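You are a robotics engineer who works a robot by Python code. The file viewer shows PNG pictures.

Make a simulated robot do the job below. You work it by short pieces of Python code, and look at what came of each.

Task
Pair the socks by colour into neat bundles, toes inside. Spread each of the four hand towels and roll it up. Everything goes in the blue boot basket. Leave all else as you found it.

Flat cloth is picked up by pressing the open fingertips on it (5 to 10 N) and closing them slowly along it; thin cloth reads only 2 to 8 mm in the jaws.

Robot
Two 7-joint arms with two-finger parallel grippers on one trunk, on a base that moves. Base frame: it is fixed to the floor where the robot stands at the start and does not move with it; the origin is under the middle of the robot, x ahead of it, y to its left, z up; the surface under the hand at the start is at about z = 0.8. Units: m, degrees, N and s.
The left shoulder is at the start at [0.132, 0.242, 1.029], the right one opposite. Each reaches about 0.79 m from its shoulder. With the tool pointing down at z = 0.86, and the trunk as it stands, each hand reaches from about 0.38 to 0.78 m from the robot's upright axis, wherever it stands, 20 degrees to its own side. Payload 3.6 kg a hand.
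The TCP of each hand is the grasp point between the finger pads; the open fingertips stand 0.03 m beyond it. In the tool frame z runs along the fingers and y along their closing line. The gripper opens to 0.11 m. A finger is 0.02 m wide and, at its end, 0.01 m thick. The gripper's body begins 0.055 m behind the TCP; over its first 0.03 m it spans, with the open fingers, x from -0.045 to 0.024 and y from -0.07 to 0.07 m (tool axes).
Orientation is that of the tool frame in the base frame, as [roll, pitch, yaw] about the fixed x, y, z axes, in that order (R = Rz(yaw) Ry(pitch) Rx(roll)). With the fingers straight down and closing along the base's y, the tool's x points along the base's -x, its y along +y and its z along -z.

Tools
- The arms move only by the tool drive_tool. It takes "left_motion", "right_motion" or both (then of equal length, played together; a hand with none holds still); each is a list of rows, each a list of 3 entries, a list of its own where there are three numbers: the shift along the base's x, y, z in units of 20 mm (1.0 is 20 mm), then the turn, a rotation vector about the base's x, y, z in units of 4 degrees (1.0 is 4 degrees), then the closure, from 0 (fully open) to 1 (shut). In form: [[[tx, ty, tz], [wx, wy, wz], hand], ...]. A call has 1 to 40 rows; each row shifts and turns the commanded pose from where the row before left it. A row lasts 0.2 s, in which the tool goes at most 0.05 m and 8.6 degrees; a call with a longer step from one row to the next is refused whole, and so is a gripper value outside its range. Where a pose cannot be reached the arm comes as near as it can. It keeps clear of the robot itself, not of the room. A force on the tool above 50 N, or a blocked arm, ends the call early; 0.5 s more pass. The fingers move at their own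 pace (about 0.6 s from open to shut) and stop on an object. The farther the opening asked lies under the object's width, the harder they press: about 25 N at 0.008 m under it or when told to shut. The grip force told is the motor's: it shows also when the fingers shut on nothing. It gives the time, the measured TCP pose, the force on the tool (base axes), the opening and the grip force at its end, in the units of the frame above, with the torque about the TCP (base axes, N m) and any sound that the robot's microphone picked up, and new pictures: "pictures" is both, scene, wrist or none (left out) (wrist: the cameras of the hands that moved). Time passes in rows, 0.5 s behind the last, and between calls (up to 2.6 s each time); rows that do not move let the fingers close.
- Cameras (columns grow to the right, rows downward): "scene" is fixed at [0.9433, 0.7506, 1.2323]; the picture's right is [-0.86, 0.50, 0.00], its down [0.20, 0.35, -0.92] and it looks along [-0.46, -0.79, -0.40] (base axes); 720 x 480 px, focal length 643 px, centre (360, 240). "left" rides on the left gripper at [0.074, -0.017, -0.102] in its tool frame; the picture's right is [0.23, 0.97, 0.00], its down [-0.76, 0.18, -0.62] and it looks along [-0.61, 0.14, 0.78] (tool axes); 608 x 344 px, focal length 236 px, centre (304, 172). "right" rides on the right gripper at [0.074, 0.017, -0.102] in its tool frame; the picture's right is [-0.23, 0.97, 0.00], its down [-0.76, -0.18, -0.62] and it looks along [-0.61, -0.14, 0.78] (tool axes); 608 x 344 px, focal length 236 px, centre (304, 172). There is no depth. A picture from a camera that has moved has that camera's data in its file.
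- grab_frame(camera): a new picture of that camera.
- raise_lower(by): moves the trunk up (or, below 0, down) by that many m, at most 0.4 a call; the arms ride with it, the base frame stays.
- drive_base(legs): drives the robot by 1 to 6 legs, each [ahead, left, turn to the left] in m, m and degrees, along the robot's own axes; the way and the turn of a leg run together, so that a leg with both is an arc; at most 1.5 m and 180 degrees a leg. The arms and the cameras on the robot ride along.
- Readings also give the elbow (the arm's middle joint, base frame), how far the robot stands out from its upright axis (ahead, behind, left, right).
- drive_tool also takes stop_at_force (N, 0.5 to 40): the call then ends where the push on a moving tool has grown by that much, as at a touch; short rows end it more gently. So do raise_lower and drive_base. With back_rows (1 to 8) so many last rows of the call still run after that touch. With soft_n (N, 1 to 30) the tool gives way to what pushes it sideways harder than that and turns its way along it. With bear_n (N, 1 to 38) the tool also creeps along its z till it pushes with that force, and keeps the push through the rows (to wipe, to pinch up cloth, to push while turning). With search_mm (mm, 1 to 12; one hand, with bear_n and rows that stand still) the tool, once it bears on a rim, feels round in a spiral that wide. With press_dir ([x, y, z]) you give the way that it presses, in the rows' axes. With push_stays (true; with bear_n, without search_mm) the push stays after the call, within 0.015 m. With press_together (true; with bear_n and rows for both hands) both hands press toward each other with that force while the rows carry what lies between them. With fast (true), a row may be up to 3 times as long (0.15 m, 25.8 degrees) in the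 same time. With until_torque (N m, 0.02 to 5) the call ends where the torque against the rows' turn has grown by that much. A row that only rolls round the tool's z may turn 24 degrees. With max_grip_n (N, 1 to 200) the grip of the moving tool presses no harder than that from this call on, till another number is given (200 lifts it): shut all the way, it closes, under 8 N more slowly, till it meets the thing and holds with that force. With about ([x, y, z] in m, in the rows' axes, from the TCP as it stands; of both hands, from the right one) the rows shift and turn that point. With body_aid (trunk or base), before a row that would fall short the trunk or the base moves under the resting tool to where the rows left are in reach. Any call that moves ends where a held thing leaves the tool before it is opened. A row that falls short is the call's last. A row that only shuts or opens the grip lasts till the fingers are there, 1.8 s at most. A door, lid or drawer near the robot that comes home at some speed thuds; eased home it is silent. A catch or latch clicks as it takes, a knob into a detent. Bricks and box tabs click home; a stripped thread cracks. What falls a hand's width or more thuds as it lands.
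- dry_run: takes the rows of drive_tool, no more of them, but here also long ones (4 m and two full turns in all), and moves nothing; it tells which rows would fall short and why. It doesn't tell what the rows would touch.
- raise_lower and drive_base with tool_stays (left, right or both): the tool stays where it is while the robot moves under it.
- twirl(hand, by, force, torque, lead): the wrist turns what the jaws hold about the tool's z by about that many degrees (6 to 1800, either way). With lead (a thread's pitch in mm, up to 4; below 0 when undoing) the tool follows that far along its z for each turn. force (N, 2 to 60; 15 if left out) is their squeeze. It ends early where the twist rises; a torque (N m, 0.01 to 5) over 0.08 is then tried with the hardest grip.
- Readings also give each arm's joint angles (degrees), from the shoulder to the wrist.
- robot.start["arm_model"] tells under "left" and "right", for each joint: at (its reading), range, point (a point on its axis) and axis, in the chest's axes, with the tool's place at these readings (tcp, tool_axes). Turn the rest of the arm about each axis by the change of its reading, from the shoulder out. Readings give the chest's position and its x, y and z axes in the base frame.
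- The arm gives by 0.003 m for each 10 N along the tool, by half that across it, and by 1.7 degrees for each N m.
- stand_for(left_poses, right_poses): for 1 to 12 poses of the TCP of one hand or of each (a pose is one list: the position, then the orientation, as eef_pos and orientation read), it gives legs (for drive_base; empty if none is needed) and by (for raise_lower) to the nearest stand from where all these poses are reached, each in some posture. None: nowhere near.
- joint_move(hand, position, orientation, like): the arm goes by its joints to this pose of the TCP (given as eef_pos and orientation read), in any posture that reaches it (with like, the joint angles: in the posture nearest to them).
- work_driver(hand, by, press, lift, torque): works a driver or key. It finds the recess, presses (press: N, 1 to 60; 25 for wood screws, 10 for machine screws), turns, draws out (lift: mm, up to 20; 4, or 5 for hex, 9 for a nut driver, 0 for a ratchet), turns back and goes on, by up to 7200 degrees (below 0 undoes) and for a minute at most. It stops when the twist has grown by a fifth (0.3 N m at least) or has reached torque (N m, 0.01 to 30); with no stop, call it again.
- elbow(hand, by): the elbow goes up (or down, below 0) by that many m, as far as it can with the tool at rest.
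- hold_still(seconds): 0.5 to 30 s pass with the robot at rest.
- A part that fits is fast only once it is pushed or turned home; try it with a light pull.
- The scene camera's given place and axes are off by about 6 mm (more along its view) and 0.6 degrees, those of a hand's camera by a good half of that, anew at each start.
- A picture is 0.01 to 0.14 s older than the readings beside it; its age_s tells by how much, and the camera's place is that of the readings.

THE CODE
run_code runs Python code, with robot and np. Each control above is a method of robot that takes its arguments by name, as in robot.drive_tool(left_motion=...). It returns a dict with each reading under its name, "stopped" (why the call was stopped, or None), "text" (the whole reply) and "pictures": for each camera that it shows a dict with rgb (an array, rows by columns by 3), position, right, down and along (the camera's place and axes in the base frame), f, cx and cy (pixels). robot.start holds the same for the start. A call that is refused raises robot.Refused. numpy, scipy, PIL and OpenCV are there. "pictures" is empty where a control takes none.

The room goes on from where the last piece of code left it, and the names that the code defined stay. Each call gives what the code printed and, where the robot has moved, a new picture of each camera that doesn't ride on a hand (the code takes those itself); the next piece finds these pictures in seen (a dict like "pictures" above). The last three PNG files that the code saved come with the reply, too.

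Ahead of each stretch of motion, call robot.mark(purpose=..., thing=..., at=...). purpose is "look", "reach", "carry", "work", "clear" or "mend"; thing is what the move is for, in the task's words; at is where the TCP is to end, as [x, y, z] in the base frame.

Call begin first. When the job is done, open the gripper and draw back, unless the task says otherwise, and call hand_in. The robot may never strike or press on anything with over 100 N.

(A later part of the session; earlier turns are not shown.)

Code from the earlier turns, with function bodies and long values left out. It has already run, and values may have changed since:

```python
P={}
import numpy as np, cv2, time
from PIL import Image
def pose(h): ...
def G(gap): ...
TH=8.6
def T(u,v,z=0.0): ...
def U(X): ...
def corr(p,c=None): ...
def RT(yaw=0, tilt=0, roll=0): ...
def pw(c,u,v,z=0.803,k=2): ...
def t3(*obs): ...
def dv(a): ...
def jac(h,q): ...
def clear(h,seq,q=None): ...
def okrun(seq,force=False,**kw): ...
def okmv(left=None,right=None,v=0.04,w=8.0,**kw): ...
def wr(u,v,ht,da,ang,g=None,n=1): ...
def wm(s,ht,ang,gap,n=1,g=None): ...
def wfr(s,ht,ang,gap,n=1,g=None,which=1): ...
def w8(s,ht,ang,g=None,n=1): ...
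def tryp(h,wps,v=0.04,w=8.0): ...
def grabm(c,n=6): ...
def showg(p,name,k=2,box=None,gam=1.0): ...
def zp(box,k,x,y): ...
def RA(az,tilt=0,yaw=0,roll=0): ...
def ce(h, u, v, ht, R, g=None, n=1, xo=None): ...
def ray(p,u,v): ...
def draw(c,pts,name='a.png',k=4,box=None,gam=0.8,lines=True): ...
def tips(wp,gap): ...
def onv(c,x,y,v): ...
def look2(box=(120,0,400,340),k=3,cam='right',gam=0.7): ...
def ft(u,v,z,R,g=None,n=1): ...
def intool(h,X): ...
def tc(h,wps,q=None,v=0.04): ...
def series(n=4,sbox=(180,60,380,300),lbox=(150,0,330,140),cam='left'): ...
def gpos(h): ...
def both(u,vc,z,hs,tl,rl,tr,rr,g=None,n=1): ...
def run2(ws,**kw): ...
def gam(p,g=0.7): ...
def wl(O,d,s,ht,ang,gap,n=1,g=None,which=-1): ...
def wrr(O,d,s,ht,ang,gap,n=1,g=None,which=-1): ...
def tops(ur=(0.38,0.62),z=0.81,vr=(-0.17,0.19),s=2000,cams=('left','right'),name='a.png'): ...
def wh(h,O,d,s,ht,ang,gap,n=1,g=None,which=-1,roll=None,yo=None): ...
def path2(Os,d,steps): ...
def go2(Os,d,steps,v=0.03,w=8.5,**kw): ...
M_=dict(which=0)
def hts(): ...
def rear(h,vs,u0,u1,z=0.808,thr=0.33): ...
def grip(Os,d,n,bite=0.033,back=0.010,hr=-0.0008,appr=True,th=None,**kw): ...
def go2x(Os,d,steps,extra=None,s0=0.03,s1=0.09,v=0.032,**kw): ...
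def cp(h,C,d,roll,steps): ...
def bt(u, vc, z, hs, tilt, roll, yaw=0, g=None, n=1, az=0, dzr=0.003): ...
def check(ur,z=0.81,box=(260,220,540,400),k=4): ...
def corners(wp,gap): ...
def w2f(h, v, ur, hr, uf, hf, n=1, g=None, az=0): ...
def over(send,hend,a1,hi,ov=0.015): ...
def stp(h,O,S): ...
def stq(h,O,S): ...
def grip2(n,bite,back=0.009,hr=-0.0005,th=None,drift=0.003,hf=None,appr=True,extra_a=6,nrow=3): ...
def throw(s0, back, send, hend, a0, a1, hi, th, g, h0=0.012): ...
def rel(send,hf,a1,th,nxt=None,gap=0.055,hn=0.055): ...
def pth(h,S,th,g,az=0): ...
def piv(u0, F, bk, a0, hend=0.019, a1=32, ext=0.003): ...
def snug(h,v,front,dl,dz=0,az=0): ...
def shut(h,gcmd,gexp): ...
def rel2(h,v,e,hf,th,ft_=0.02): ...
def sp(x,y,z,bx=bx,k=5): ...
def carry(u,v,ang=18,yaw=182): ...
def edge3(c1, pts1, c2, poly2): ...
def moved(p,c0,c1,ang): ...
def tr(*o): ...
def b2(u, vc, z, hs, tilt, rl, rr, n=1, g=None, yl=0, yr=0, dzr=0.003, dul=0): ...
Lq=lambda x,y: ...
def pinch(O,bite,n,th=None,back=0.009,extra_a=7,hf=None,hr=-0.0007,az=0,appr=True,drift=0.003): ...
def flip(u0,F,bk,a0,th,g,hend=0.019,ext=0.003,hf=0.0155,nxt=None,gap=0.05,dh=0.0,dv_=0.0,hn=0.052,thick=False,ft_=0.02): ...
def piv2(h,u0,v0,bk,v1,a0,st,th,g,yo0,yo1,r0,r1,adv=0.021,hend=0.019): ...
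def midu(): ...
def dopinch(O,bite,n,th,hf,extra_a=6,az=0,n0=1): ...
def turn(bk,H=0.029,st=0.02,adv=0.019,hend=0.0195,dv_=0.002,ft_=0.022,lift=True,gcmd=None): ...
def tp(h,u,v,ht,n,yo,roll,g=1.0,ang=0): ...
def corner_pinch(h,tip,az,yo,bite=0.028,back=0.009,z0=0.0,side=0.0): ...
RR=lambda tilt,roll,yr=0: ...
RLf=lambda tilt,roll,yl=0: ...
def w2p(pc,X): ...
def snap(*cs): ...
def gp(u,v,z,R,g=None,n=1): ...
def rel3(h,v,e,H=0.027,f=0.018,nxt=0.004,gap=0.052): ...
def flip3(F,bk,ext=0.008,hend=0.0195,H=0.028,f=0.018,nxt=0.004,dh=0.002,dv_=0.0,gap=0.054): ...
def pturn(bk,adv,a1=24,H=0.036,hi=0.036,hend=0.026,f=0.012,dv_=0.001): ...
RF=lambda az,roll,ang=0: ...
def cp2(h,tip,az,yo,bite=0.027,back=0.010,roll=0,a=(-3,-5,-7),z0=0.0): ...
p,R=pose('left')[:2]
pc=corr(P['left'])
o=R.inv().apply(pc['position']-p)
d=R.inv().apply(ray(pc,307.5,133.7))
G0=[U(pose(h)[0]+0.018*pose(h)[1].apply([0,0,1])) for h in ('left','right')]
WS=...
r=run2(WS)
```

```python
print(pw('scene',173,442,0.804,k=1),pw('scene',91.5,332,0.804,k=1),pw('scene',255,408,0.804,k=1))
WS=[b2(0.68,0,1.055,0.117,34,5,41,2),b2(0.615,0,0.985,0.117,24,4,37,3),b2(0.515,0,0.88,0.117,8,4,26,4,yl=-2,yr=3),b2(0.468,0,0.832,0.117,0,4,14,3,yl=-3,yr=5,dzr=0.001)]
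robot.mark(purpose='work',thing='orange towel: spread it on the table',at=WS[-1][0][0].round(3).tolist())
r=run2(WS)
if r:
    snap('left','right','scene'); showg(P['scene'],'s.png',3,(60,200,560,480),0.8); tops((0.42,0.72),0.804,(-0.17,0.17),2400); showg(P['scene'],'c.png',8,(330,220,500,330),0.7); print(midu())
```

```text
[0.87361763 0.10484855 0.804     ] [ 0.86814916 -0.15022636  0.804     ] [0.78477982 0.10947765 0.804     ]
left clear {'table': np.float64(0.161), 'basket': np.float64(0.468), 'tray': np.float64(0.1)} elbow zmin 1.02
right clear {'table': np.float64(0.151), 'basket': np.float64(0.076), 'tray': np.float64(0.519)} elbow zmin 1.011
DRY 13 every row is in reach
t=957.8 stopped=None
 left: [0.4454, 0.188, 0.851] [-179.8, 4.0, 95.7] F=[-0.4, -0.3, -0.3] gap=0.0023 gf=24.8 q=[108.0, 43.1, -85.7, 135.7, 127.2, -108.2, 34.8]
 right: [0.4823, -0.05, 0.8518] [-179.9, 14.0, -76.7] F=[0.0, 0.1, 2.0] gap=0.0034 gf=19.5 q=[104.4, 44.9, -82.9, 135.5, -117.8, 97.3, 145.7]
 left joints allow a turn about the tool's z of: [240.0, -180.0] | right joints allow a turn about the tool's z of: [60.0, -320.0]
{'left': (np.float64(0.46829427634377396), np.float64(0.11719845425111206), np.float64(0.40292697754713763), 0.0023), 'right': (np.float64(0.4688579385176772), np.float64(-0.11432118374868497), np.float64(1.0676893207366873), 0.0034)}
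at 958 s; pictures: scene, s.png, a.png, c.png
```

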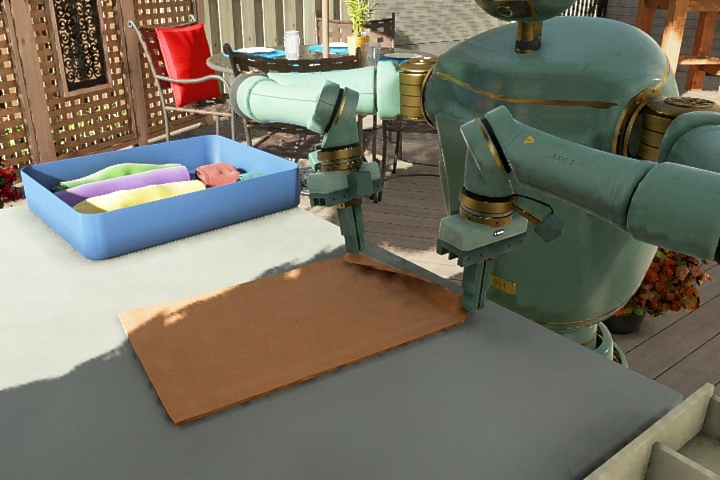

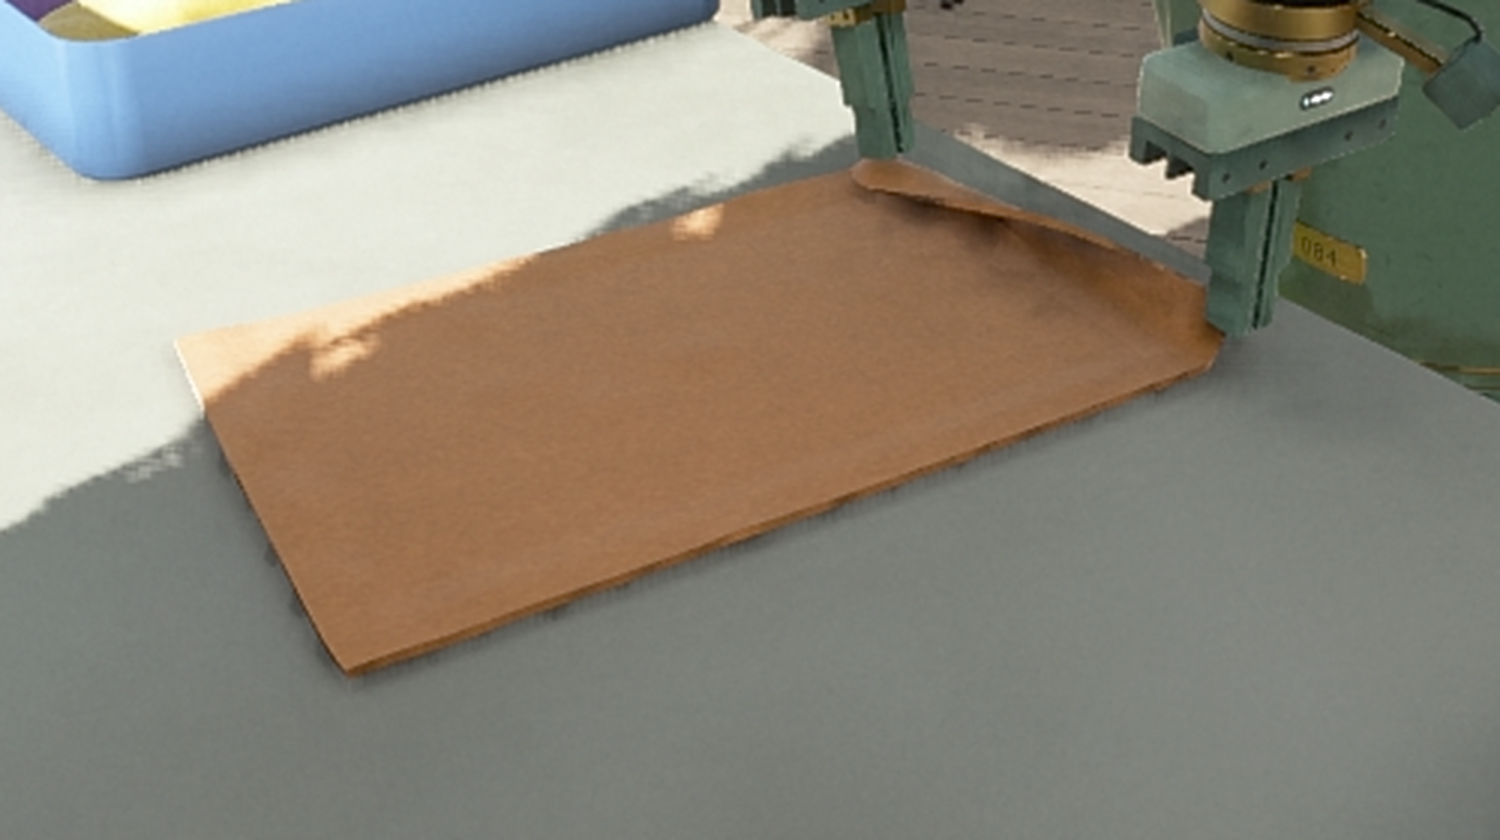

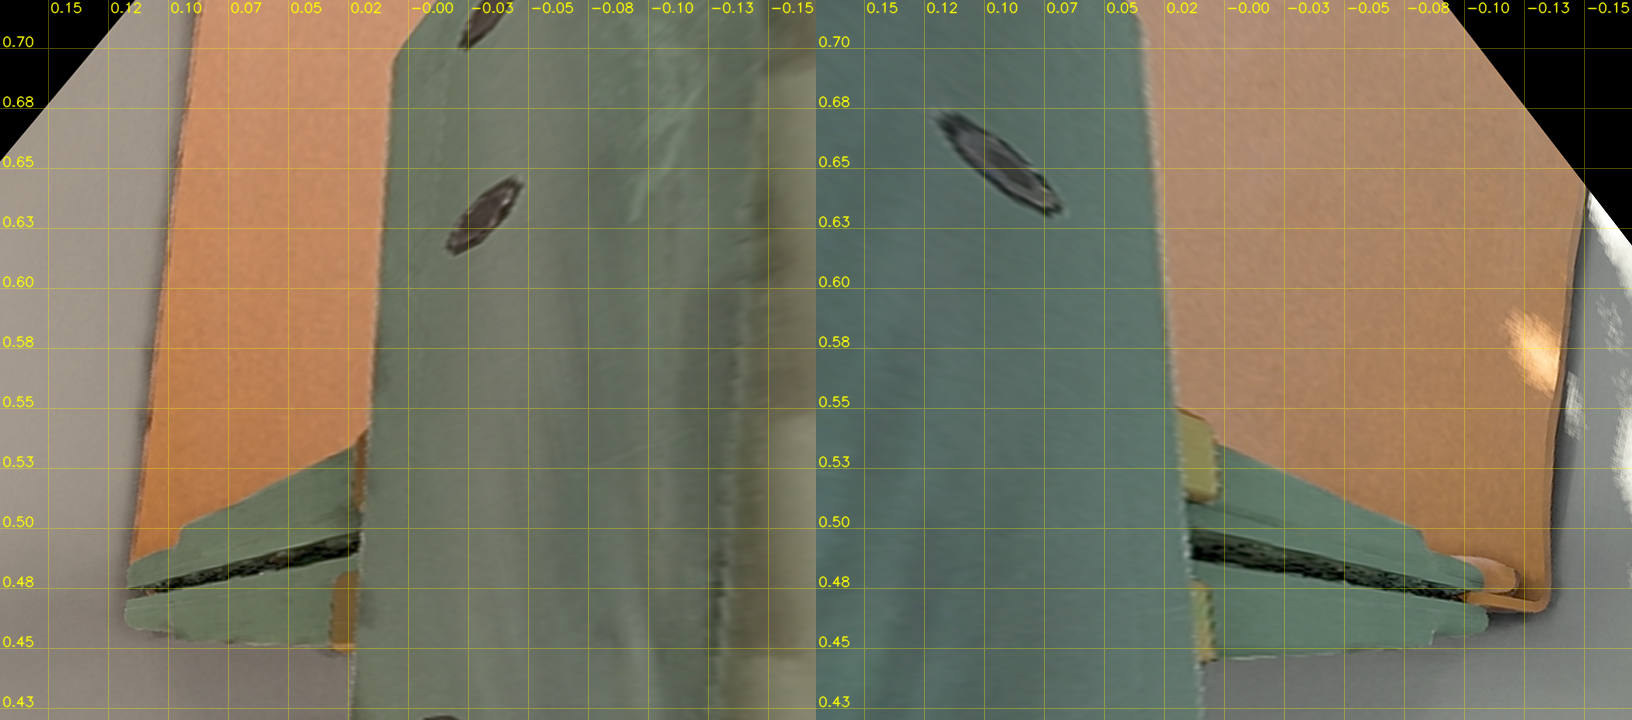

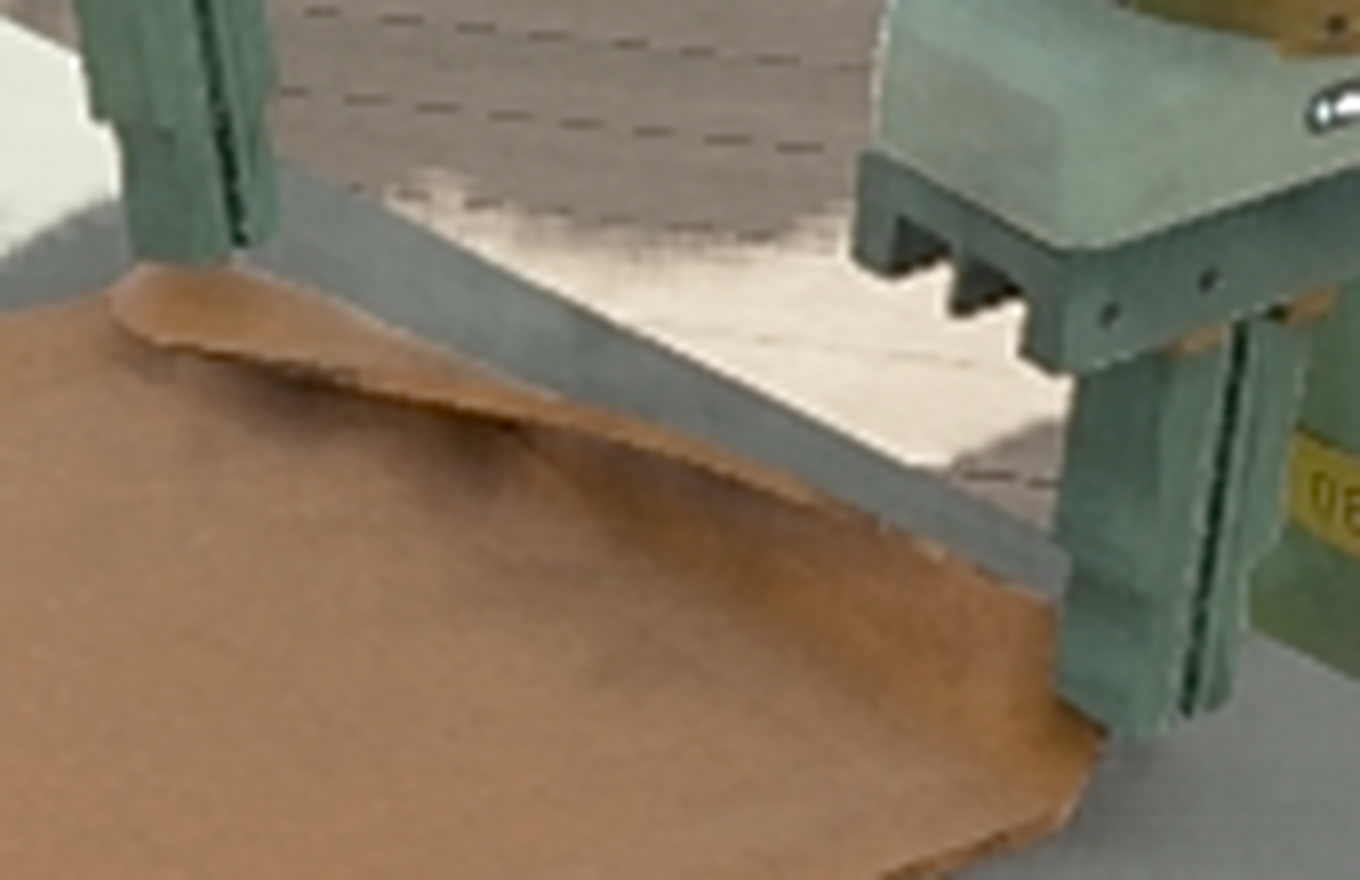

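```python
for nm,(x,y) in {'FL':(350,673),'L1':(800,510),'L2':(1200,372),'FR':(175,343),'R1':(560,247),'R2':(840,173)}.items(): print(nm,pw('scene',x/3+60,y/3+200,0.804,k=1).round(4))
print(TH)
```

```text
FL [0.8597 0.0826 0.804 ]
L1 [0.6856 0.1013 0.804 ]
L2 [0.4903 0.1266 0.804 ]
FR [ 0.8258 -0.1731  0.804 ]
R1 [ 0.6465 -0.1487  0.804 ]
R2 [ 0.4882 -0.1317  0.804 ]
8.6
at 958 s; pictures: none, as the robot has not moved
```

```python
_clear0=clear
def clear(h,seq,q=None):
    global TH
    t=TH; TH=8.6
    try: return _clear0(h,seq,q)
    finally: TH=t
TH=1.6
M=midu(); print(M)
ROLL={'left':0,'right':5}; YO={'left':-87,'right':98}
W={}
for h,v,e,s0 in (('left',0.174,0.526,M['left'][0]),('right',-0.058,0.514,M['right'][0])):
    st=throw(s0,0,e,0.019,0,30,0.036 if h=='left' else 0.033,0.003,1.0,h0=0.018)[1:]
    st[0]=st[0][:4]+(2,)+st[0][5:]
    W[h]=path2({h:(0,v)},dv(0),st)[h]
    W[h]+=[w2f(h,v,e-0.002,0.022,e+0.022,0.0095,2),w2f(h,v,e+0.008,0.026,e+0.044,0.011,2),w2f(h,v,e+0.016,0.040,e+0.058,0.03,1)]
    W[h]+=path2({h:(0,{'left':0.152,'right':-0.04}[h])},dv(0),[(0.512,0.052,-12,0.048,3,M_)])[h]
robot.mark(purpose='work',thing='orange towel: start the roll',at=W['left'][-1][0].round(3).tolist())
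r=okmv(left=W['left'],right=W['right'],v=0.03,w=8.5)
def check(ur,z=0.81,box=(260,220,540,400),k=4,vc=0.057):
    for c in ['scene','left','right']: P[c]=grabm(c,2)
    tops(ur,z,(vc-0.16,vc+0.16),2400)
    showg(P['scene'],'b.png',k,box,0.65)
    a=P['left']['rgb'][:150,200:440]; b=P['right']['rgb'][:150,170:410]
    Image.fromarray(cv2.resize((255*(np.hstack([a,b])/255.)**0.7).astype('u1'),None,fx=3,fy=3,interpolation=cv2.INTER_CUBIC)).save('c.png')
    vs=np.array([0.11,0.10,0.09,0.08,0.07])
    print([None if x is None else float(x) for x in rear('left',vc+vs,max(ur[0],0.42),ur[1])],[None if x is None else float(x) for x in rear('right',vc-vs,max(ur[0],0.42),ur[1])])
if r: check((0.44,0.62))
```

```text
{'left': (np.float64(0.4505207831529894), np.float64(0.1733955907236572), np.float64(-0.08647914721097787), 0.0023), 'right': (np.float64(0.4792953901429556), np.float64(-0.05632964186339739), np.float64(2.7937698133419966), 0.0034)}
left clear {'table': np.float64(0.15), 'basket': np.float64(0.424), 'tray': np.float64(0.112)} elbow zmin 1.031
right clear {'table': np.float64(0.154), 'basket': np.float64(0.08), 'tray': np.float64(0.483)} elbow zmin 1.015
DRY 14 every row is in reach
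t=961.1 stopped=None
 left: [0.5026, 0.165, 0.8824] [167.9, 0.4, 94.6] F=[0.2, -0.2, -0.5] gap=0.0462 gf=0.1 q=[114.0, 34.5, -86.5, 129.2, 122.3, -112.5, 37.8]
 right: [0.5073, -0.0289, 0.8855] [-167.5, 3.1, -80.5] F=[-0.1, 0.0, 0.6] gap=0.0462 gf=0.1 q=[116.3, 33.7, -87.5, 133.5, -128.3, 108.6, 154.3]
 left joints allow a turn about the tool's z of: [240.0, -170.0] | right joints allow a turn about the tool's z of: [40.0, -340.0]
[0.4845, 0.484, 0.4845, 0.499, 0.4995] [0.4875, 0.4865, 0.486, 0.495, 0.494]
at 961 s; pictures: scene, a.png, b.png, c.png
```

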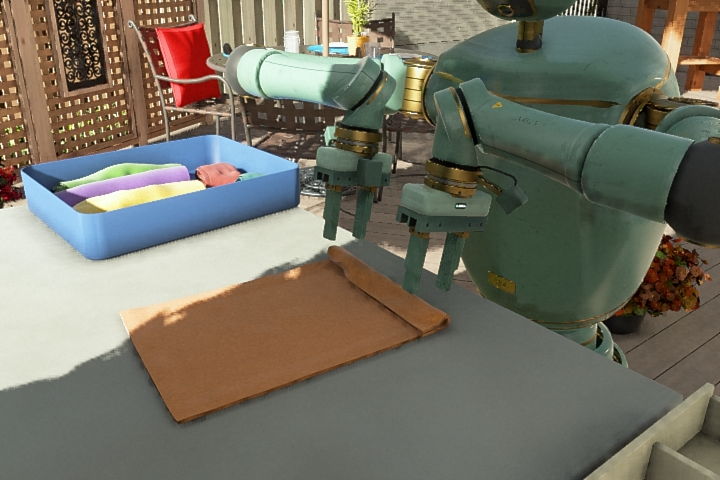

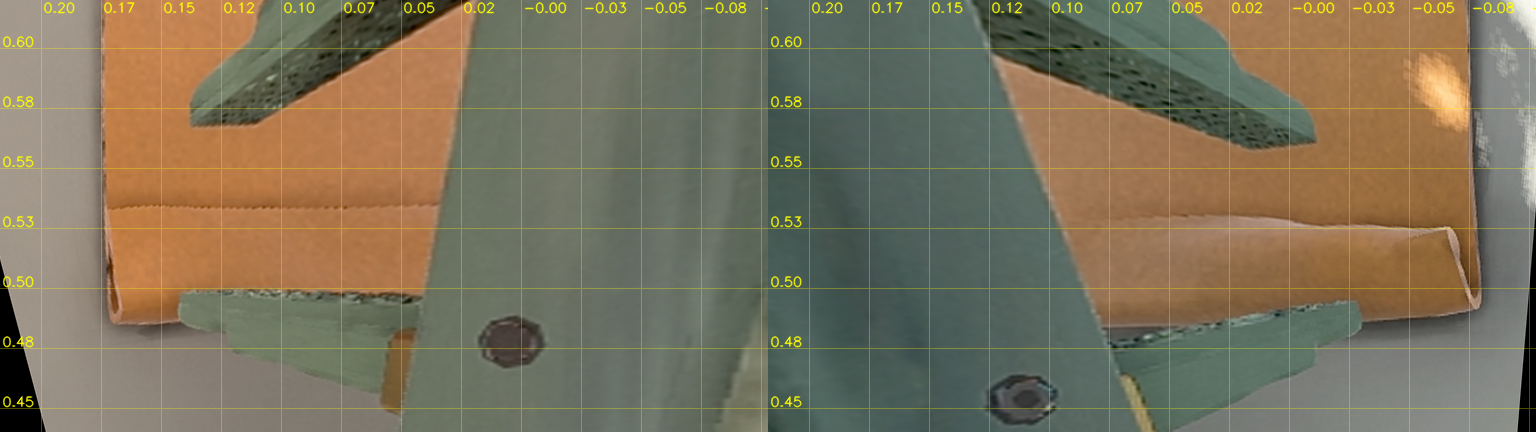

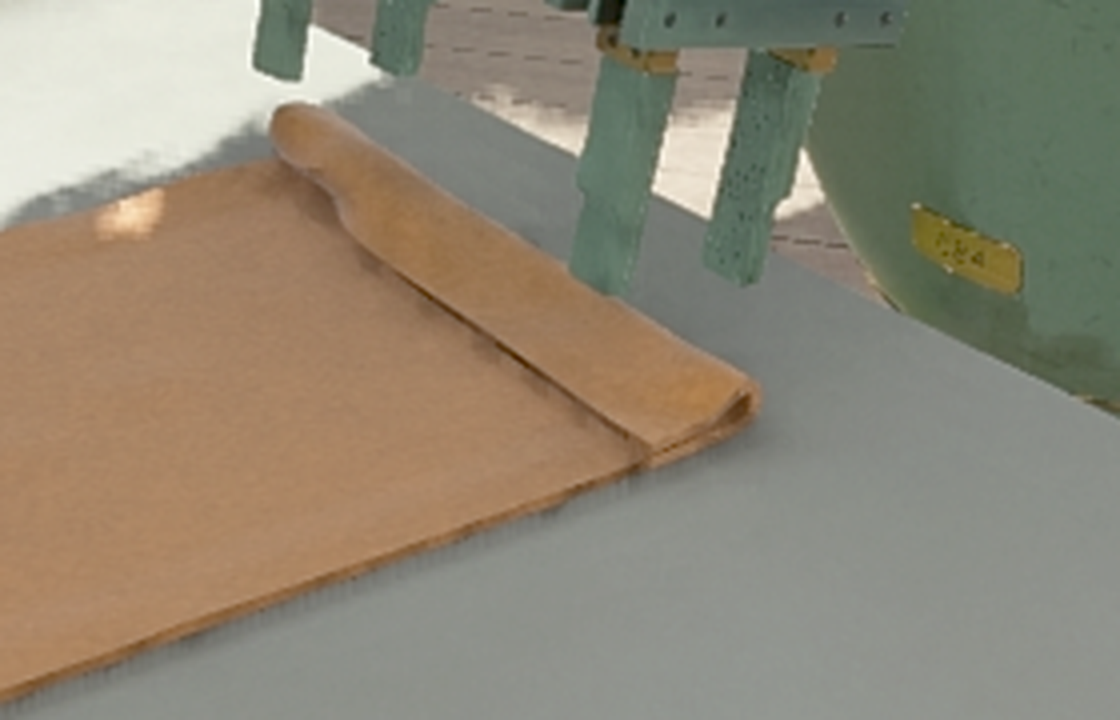

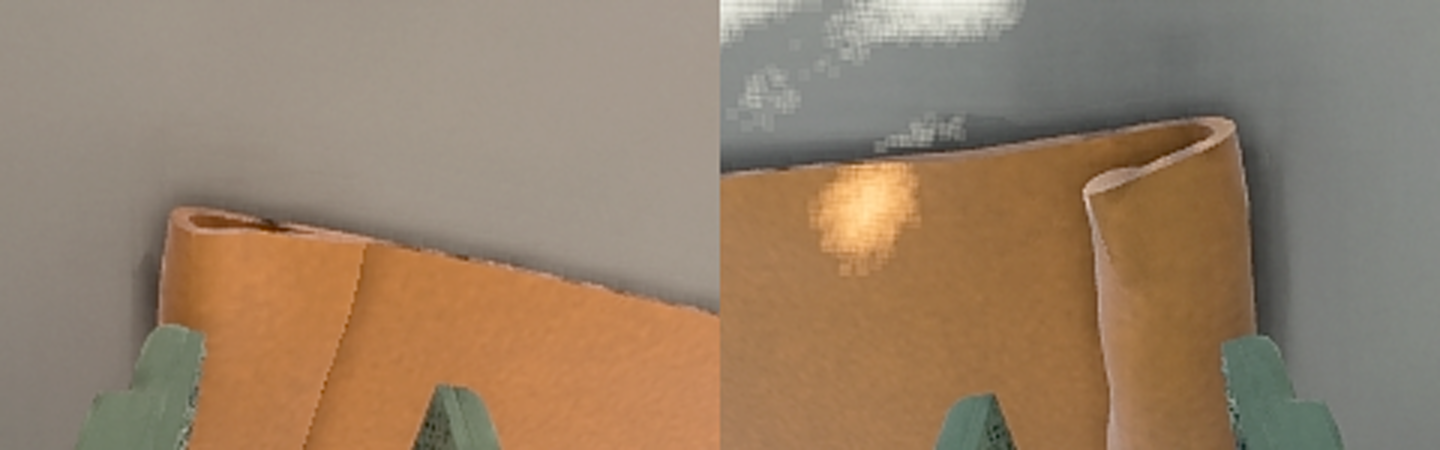

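```python
VV={'left':0.141,'right':-0.040}; ROLL={'left':0,'right':0}; YO={'left':-87,'right':98}
robot.mark(purpose='work',thing='orange towel: roll it up',at=T(0.51,0.141,0.835).round(3).tolist())
W=pinch({'left':0.4845},0.035,2); W.update(pinch({'right':0.486},0.029,3,th=0.010,hf=0.0058,extra_a=6))
r=okmv(left=W['left'],right=W['right'],v=0.03,w=8.5); hts()
check((0.44,0.62))
```

```text
left clear {'table': np.float64(0.155), 'basket': np.float64(0.415), 'tray': np.float64(0.095)} elbow zmin 1.015
right clear {'table': np.float64(0.161), 'basket': np.float64(0.105), 'tray': np.float64(0.445)} elbow zmin 1.043
DRY 12 every row is in reach
t=969.2 stopped=None
 left: [0.5003, 0.1555, 0.8339] [167.2, 1.1, 94.2] F=[-0.8, -0.8, 1.0] gap=0.0105 gf=23.8 q=[106.0, 33.1, -88.4, 130.3, 111.6, -111.1, 39.0]
 right: [0.4987, -0.0264, 0.8391] [-164.6, -1.9, -80.8] F=[-0.8, -0.2, 3.1] gap=0.0078 gf=9.8 q=[115.3, 28.5, -96.6, 135.3, -137.6, 108.8, 161.1]
 left joints allow a turn about the tool's z of: [230.0, -140.0] | right joints allow a turn about the tool's z of: [30.0, -360.0]
left rear [0.506  0.141  0.0025] front [0.5162 0.1415 0.0048]
right rear [ 0.5021 -0.0407  0.0052] front [ 0.5095 -0.0397  0.0072]
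[0.5055, 0.4985, 0.5045, 0.5095, 0.511] [0.5, 0.5025, 0.5255, 0.531, 0.505]
at 969 s; pictures: scene, a.png, b.png, c.png
```

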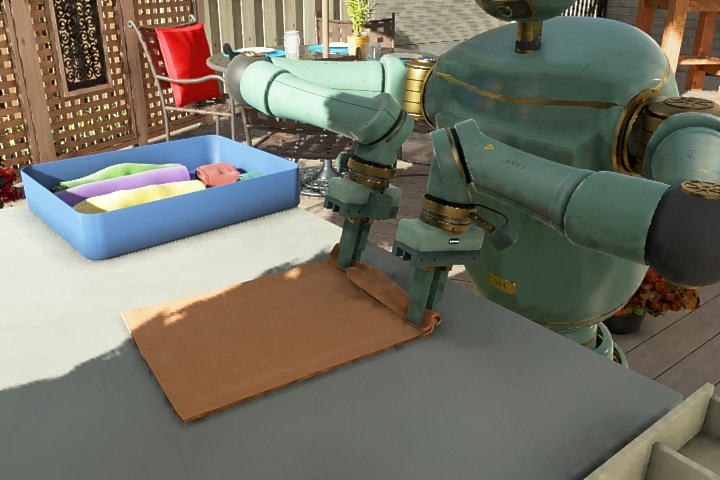

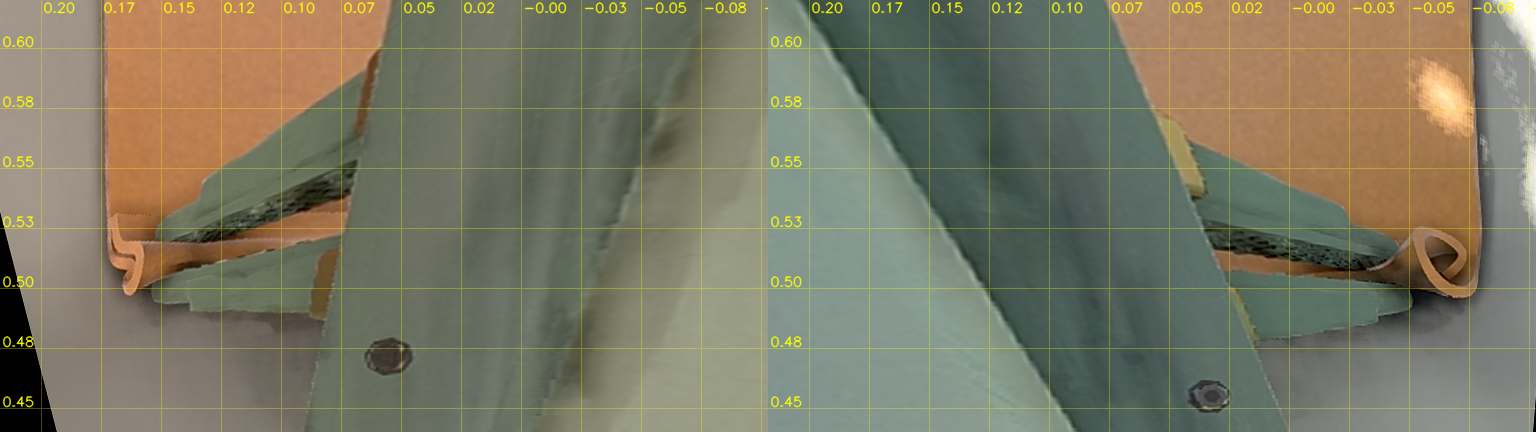

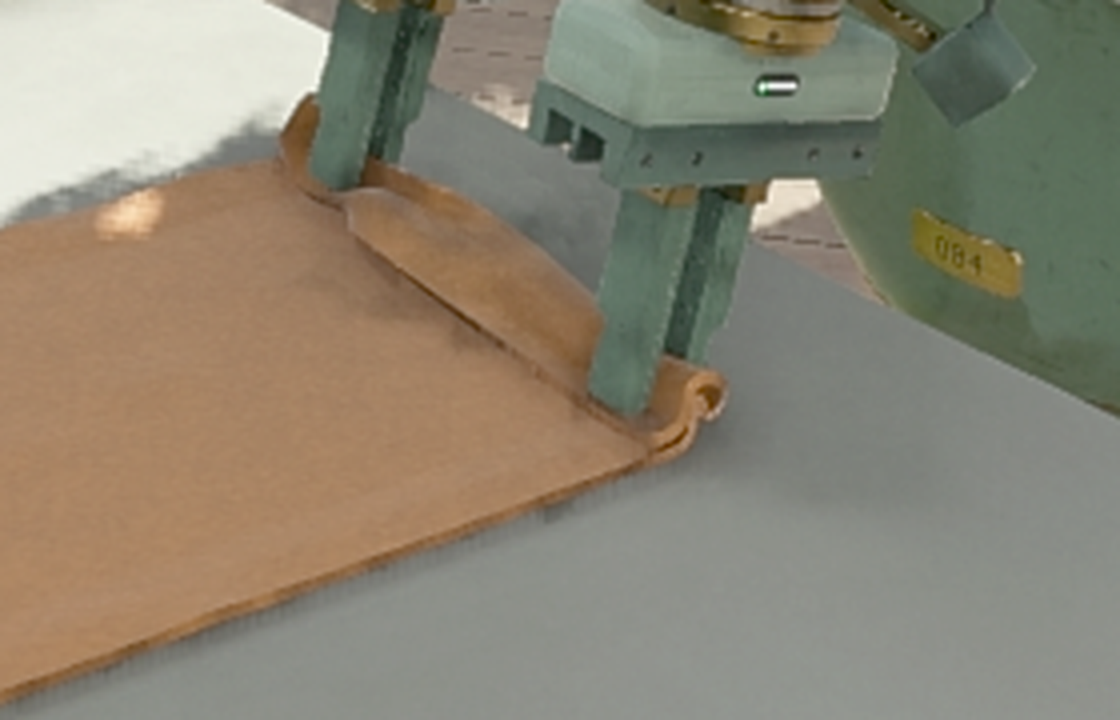

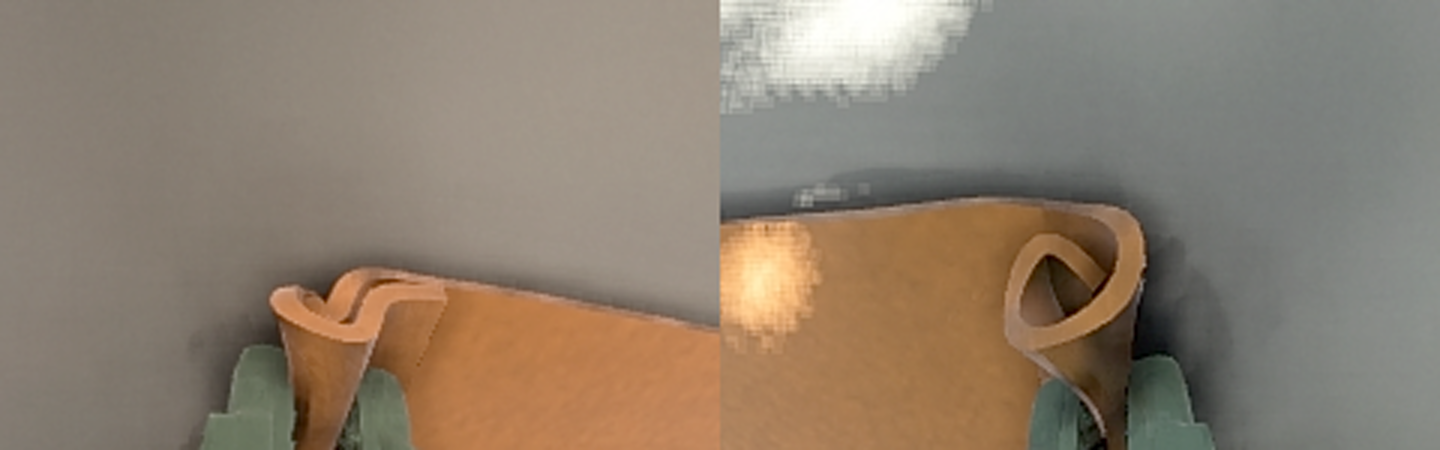

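```python
M=midu(); W={}
for h,b,e in (('left',0.489,0.535),('right',0.484,0.541)):
    u0,v,a0,th=M[h]; x=0.004 if h=='right' else 0
    S=[(0.5*(u0+b),0.012,-9,1),(b,0.016,-3,1),(b+0.003,0.026+x,5,1),(b+0.012,0.036+x,13,1),(b+0.55*(e-b),0.036+x,21,1),(e-0.010,0.028,27,1),(e,0.019,31,2)]
    W[h]=pth(h,[(u,v,ht,a,YO[h],n) for u,ht,a,n in S],th,G(0.001))+rel3(h,v,e,nxt=0.002)
r=okmv(left=W['left'],right=W['right'],v=0.03,w=8.5)
if r: check((0.47,0.65))
```

```text
left clear {'table': np.float64(0.149), 'basket': np.float64(0.391), 'tray': np.float64(0.104)} elbow zmin 1.023
right clear {'table': np.float64(0.152), 'basket': np.float64(0.094), 'tray': np.float64(0.451)} elbow zmin 1.029
DRY 18 every row is in reach
t=973.7 stopped=None
 left: [0.5273, 0.156, 0.8845] [168.1, 0.5, 94.7] F=[-0.2, -0.2, -0.3] gap=0.051 gf=0.0 q=[113.7, 31.7, -86.2, 123.2, 122.1, -112.5, 34.6]
 right: [0.5382, -0.0243, 0.8875] [-168.2, -1.6, -80.4] F=[-0.3, -0.5, 0.6] gap=0.0525 gf=0.0 q=[119.6, 30.8, -91.3, 125.4, -126.9, 109.9, 147.5]
 left joints allow a turn about the tool's z of: [230.0, -180.0] | right joints allow a turn about the tool's z of: [50.0, -330.0]
[0.5045, 0.5035, 0.503, 0.5035, 0.519] [0.5, 0.5005, 0.4995, 0.522, 0.52]
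at 974 s; pictures: scene, a.png, b.png, c.png
```

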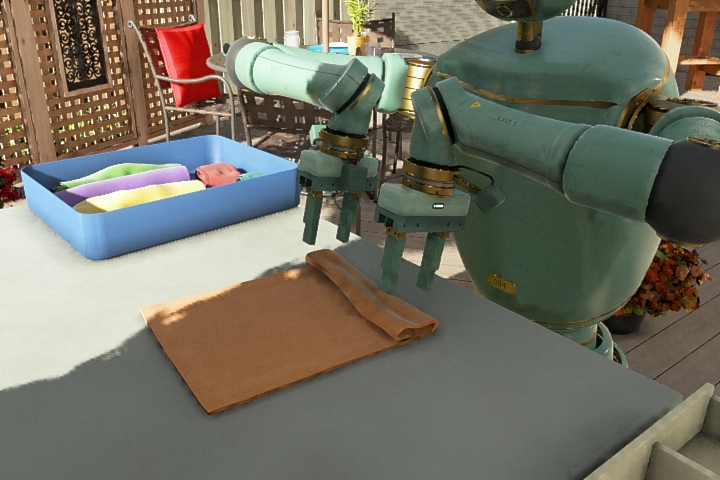

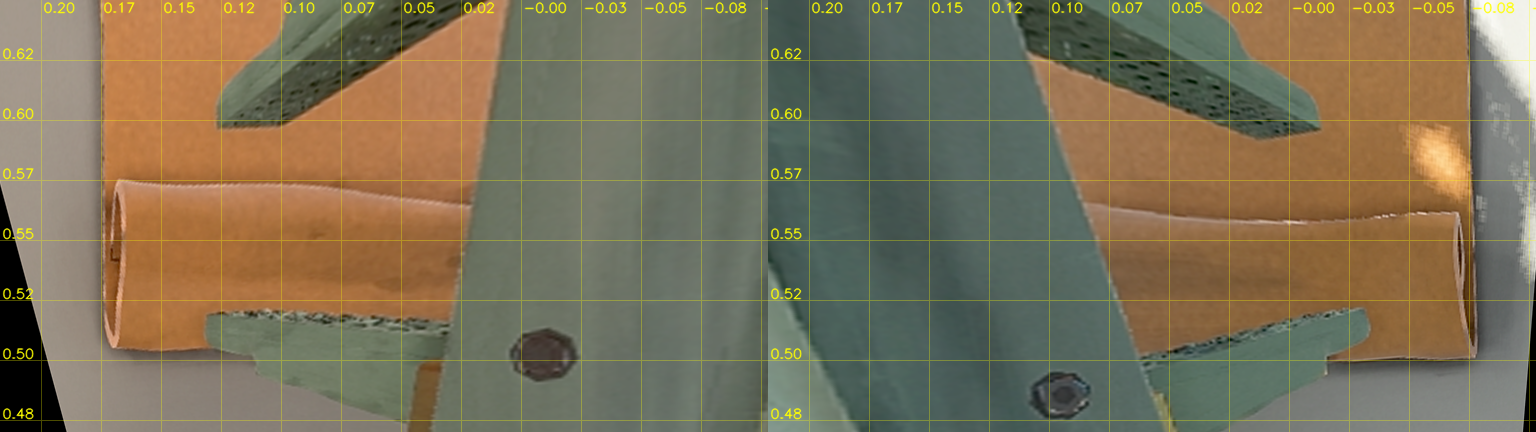

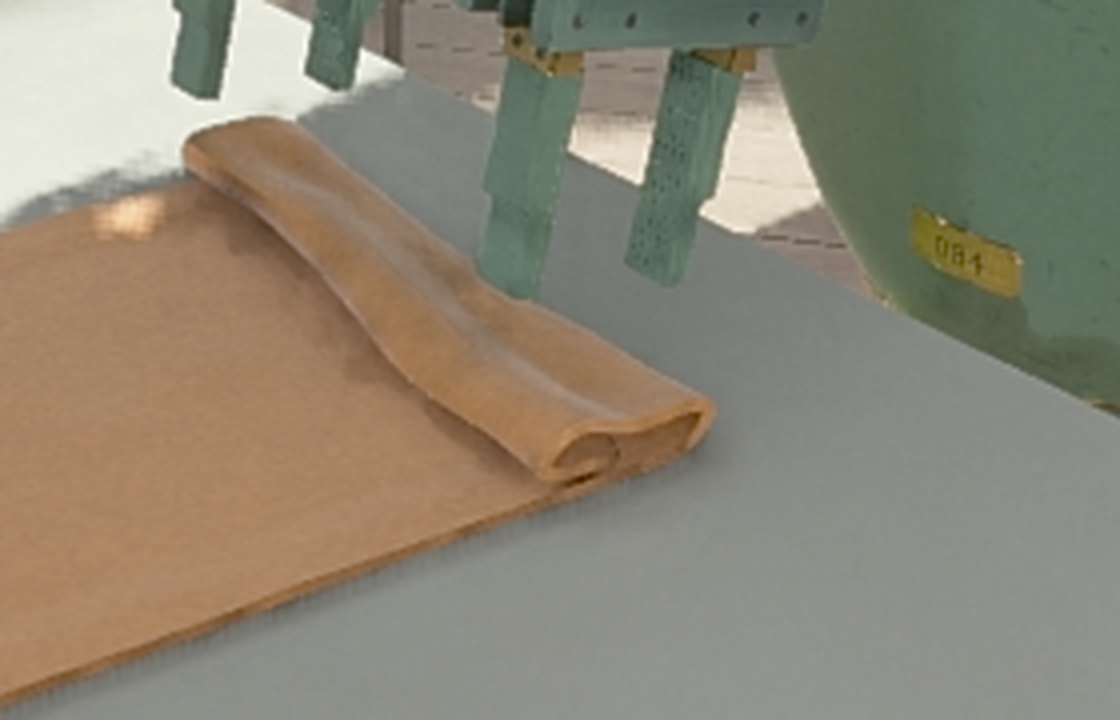

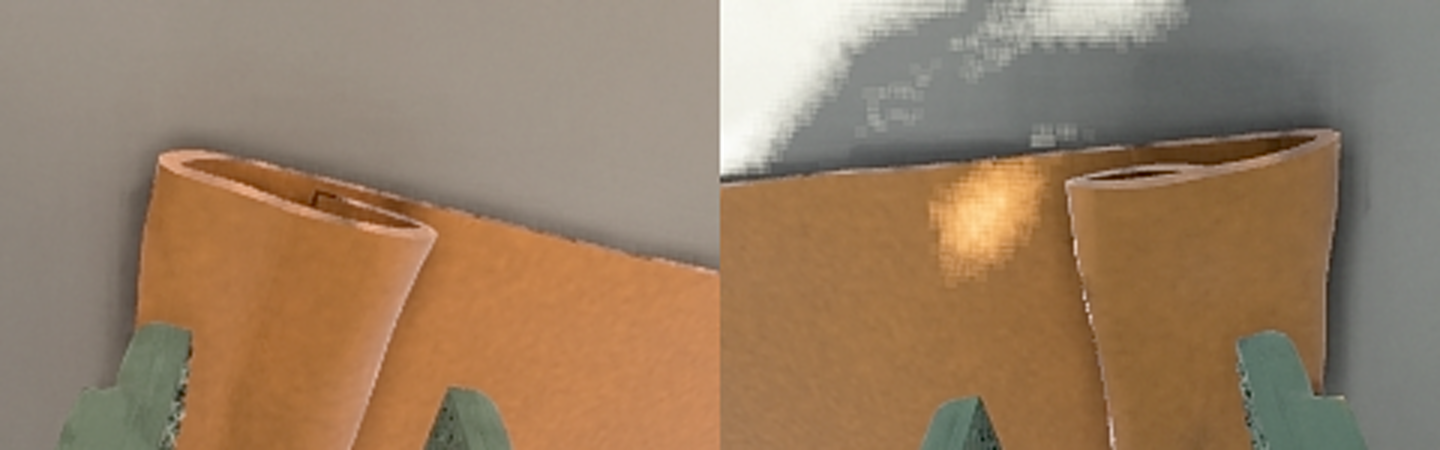

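```python
W={}
for h,v,ur,f0,f1 in (('left',0.130,0.489,0.581,0.543),('right',-0.030,0.484,0.567,0.543)):
    z=0.0055 if h=='left' else 0.0058
    W[h]=[w2f(h,v,ur,0.028,f0,0.030,2),w2f(h,v,ur,z,f0-0.001,z,2),w2f(h,v,0.466,z,f1,z,5),w2f(h,v,0.474,0.018,f1+0.006,0.024,1),w2f(h,VV[h],0.480,0.040,0.535,0.052,2)]
r=okmv(left=W['left'],right=W['right'],v=0.03,w=8.5)
if r: check((0.45,0.63))
```

```text
left clear {'table': np.float64(0.159), 'basket': np.float64(0.4), 'tray': np.float64(0.103)} elbow zmin 1.019
right clear {'table': np.float64(0.17), 'basket': np.float64(0.1), 'tray': np.float64(0.446)} elbow zmin 1.036
DRY 12 every row is in reach
t=976.9 stopped=None
 left: [0.4972, 0.155, 0.8774] [169.5, 0.4, 94.7] F=[-0.3, 0.1, -0.3] gap=0.0556 gf=0.0 q=[115.3, 32.5, -88.4, 128.7, 122.8, -110.5, 38.5]
 right: [0.5026, -0.026, 0.8797] [-169.2, -1.8, -80.4] F=[-0.1, -0.3, 0.6] gap=0.0554 gf=0.0 q=[118.1, 29.7, -90.1, 131.3, -127.6, 111.8, 153.6]
 left joints allow a turn about the tool's z of: [240.0, -180.0] | right joints allow a turn about the tool's z of: [40.0, -340.0]
[0.498, 0.4975, 0.4985, 0.499, 0.4995] [0.497, 0.4975, 0.497, 0.498, 0.4965]
at 977 s; pictures: scene, a.png, b.png, c.png
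```

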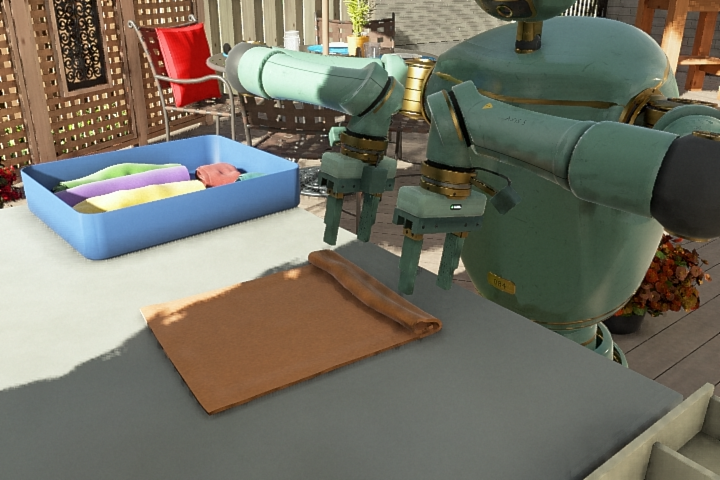

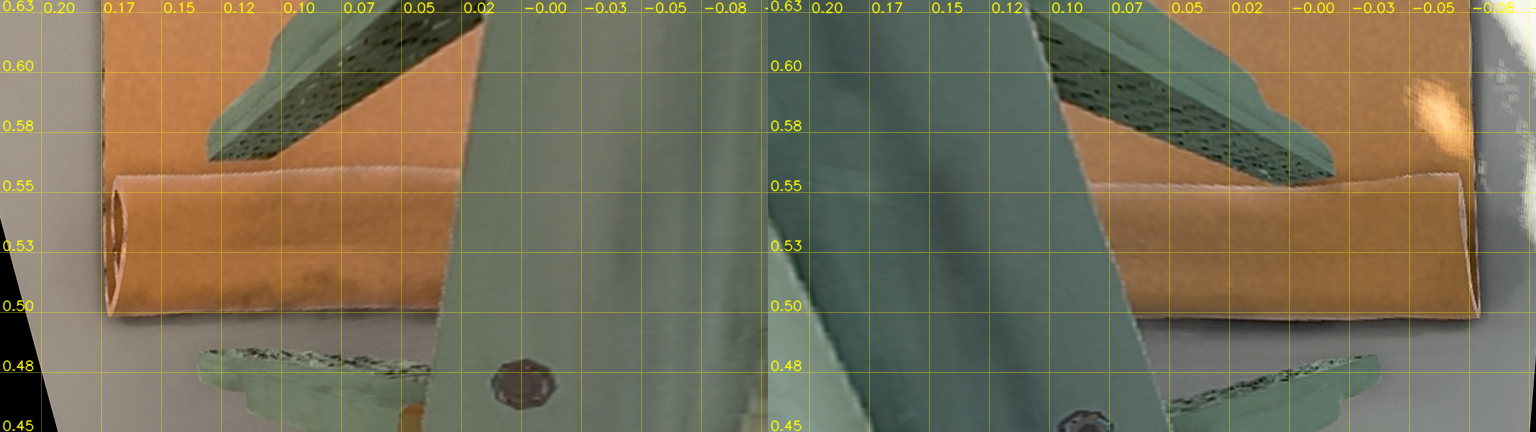

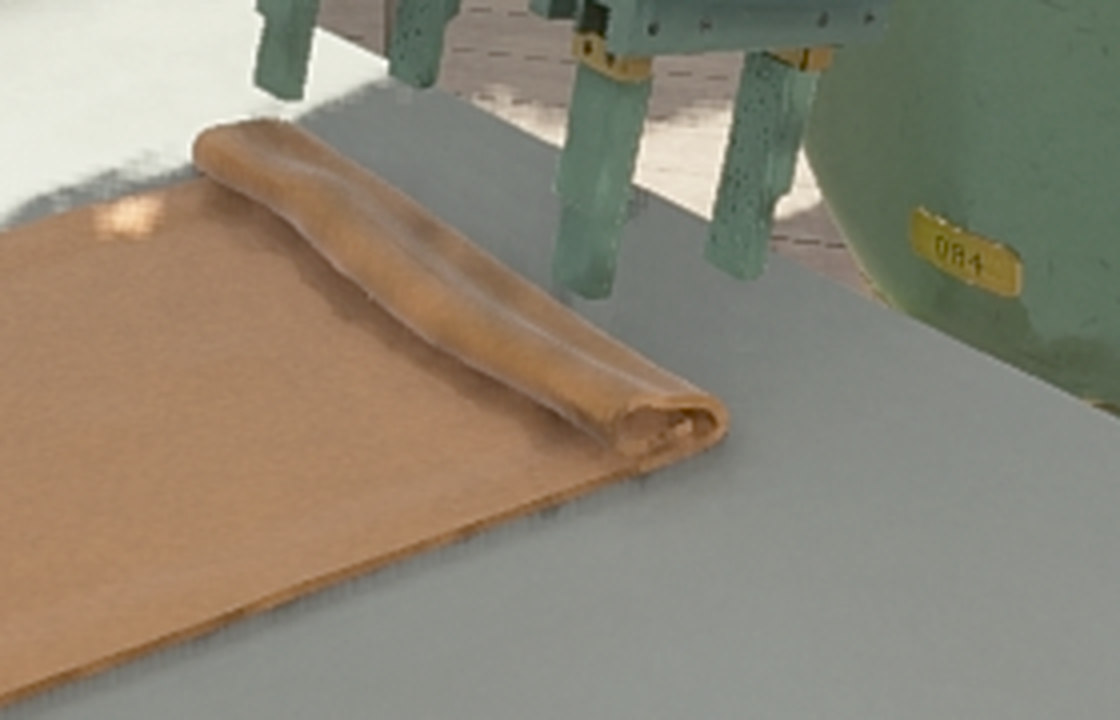

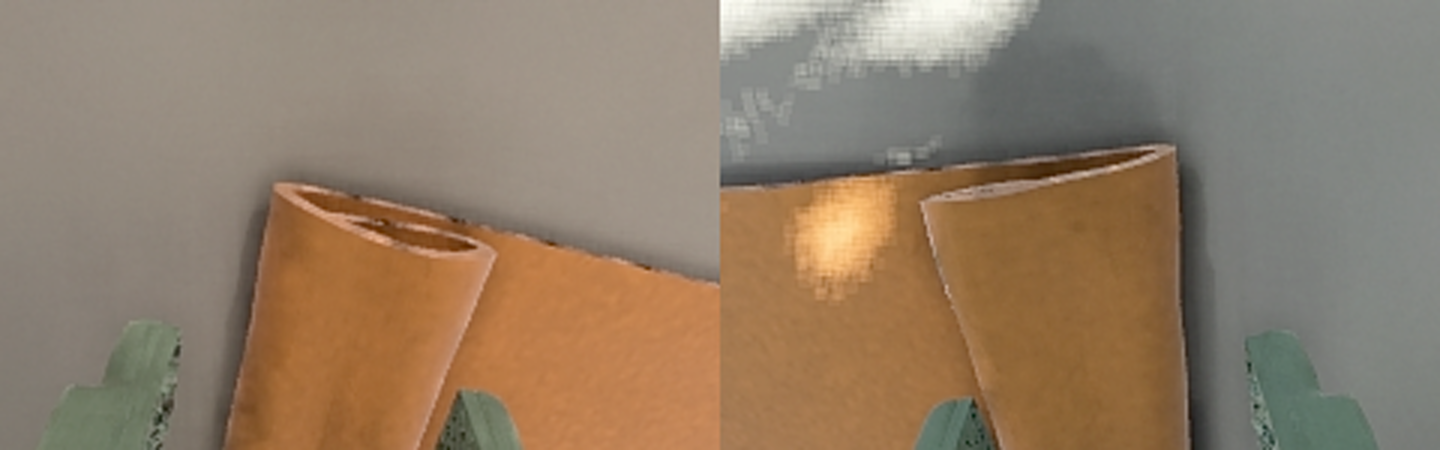

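```python
VV={'left':0.139,'right':-0.040}
print(dopinch({'left':0.4985,'right':0.497},{'left':0.042,'right':0.041},3,0.011,0.0066,n0=1))
check((0.45,0.63))
```

```text
left clear {'table': np.float64(0.158), 'basket': np.float64(0.412), 'tray': np.float64(0.099)} elbow zmin 1.018
right clear {'table': np.float64(0.163), 'basket': np.float64(0.104), 'tray': np.float64(0.449)} elbow zmin 1.043
DRY 11 every row is in reach
t=980.7 stopped=None
 left: [0.5188, 0.153, 0.8367] [165.2, 1.0, 94.3] F=[-1.5, -2.3, 4.3] gap=0.0107 gf=24.7 q=[106.9, 32.1, -89.1, 127.5, 109.4, -109.8, 36.8]
 right: [0.5226, -0.0249, 0.8405] [-165.9, -1.7, -80.7] F=[-0.7, 0.6, 3.3] gap=0.0101 gf=19.1 q=[115.0, 29.9, -96.3, 130.4, -135.4, 106.7, 155.8]
 left joints allow a turn about the tool's z of: [230.0, -140.0] | right joints allow a turn about the tool's z of: [40.0, -350.0]
left rear [0.5254 0.138  0.0053] front [0.5357 0.1386 0.0081]
right rear [ 0.5242 -0.0401  0.0062] front [ 0.5339 -0.0387  0.0086]
[0.0107, 0.0101]
[0.5165, 0.513, 0.5205, 0.528, 0.531] [0.5205, 0.5245, 0.5255, 0.5265, 0.527]
at 981 s; pictures: scene, a.png, b.png, c.png
```

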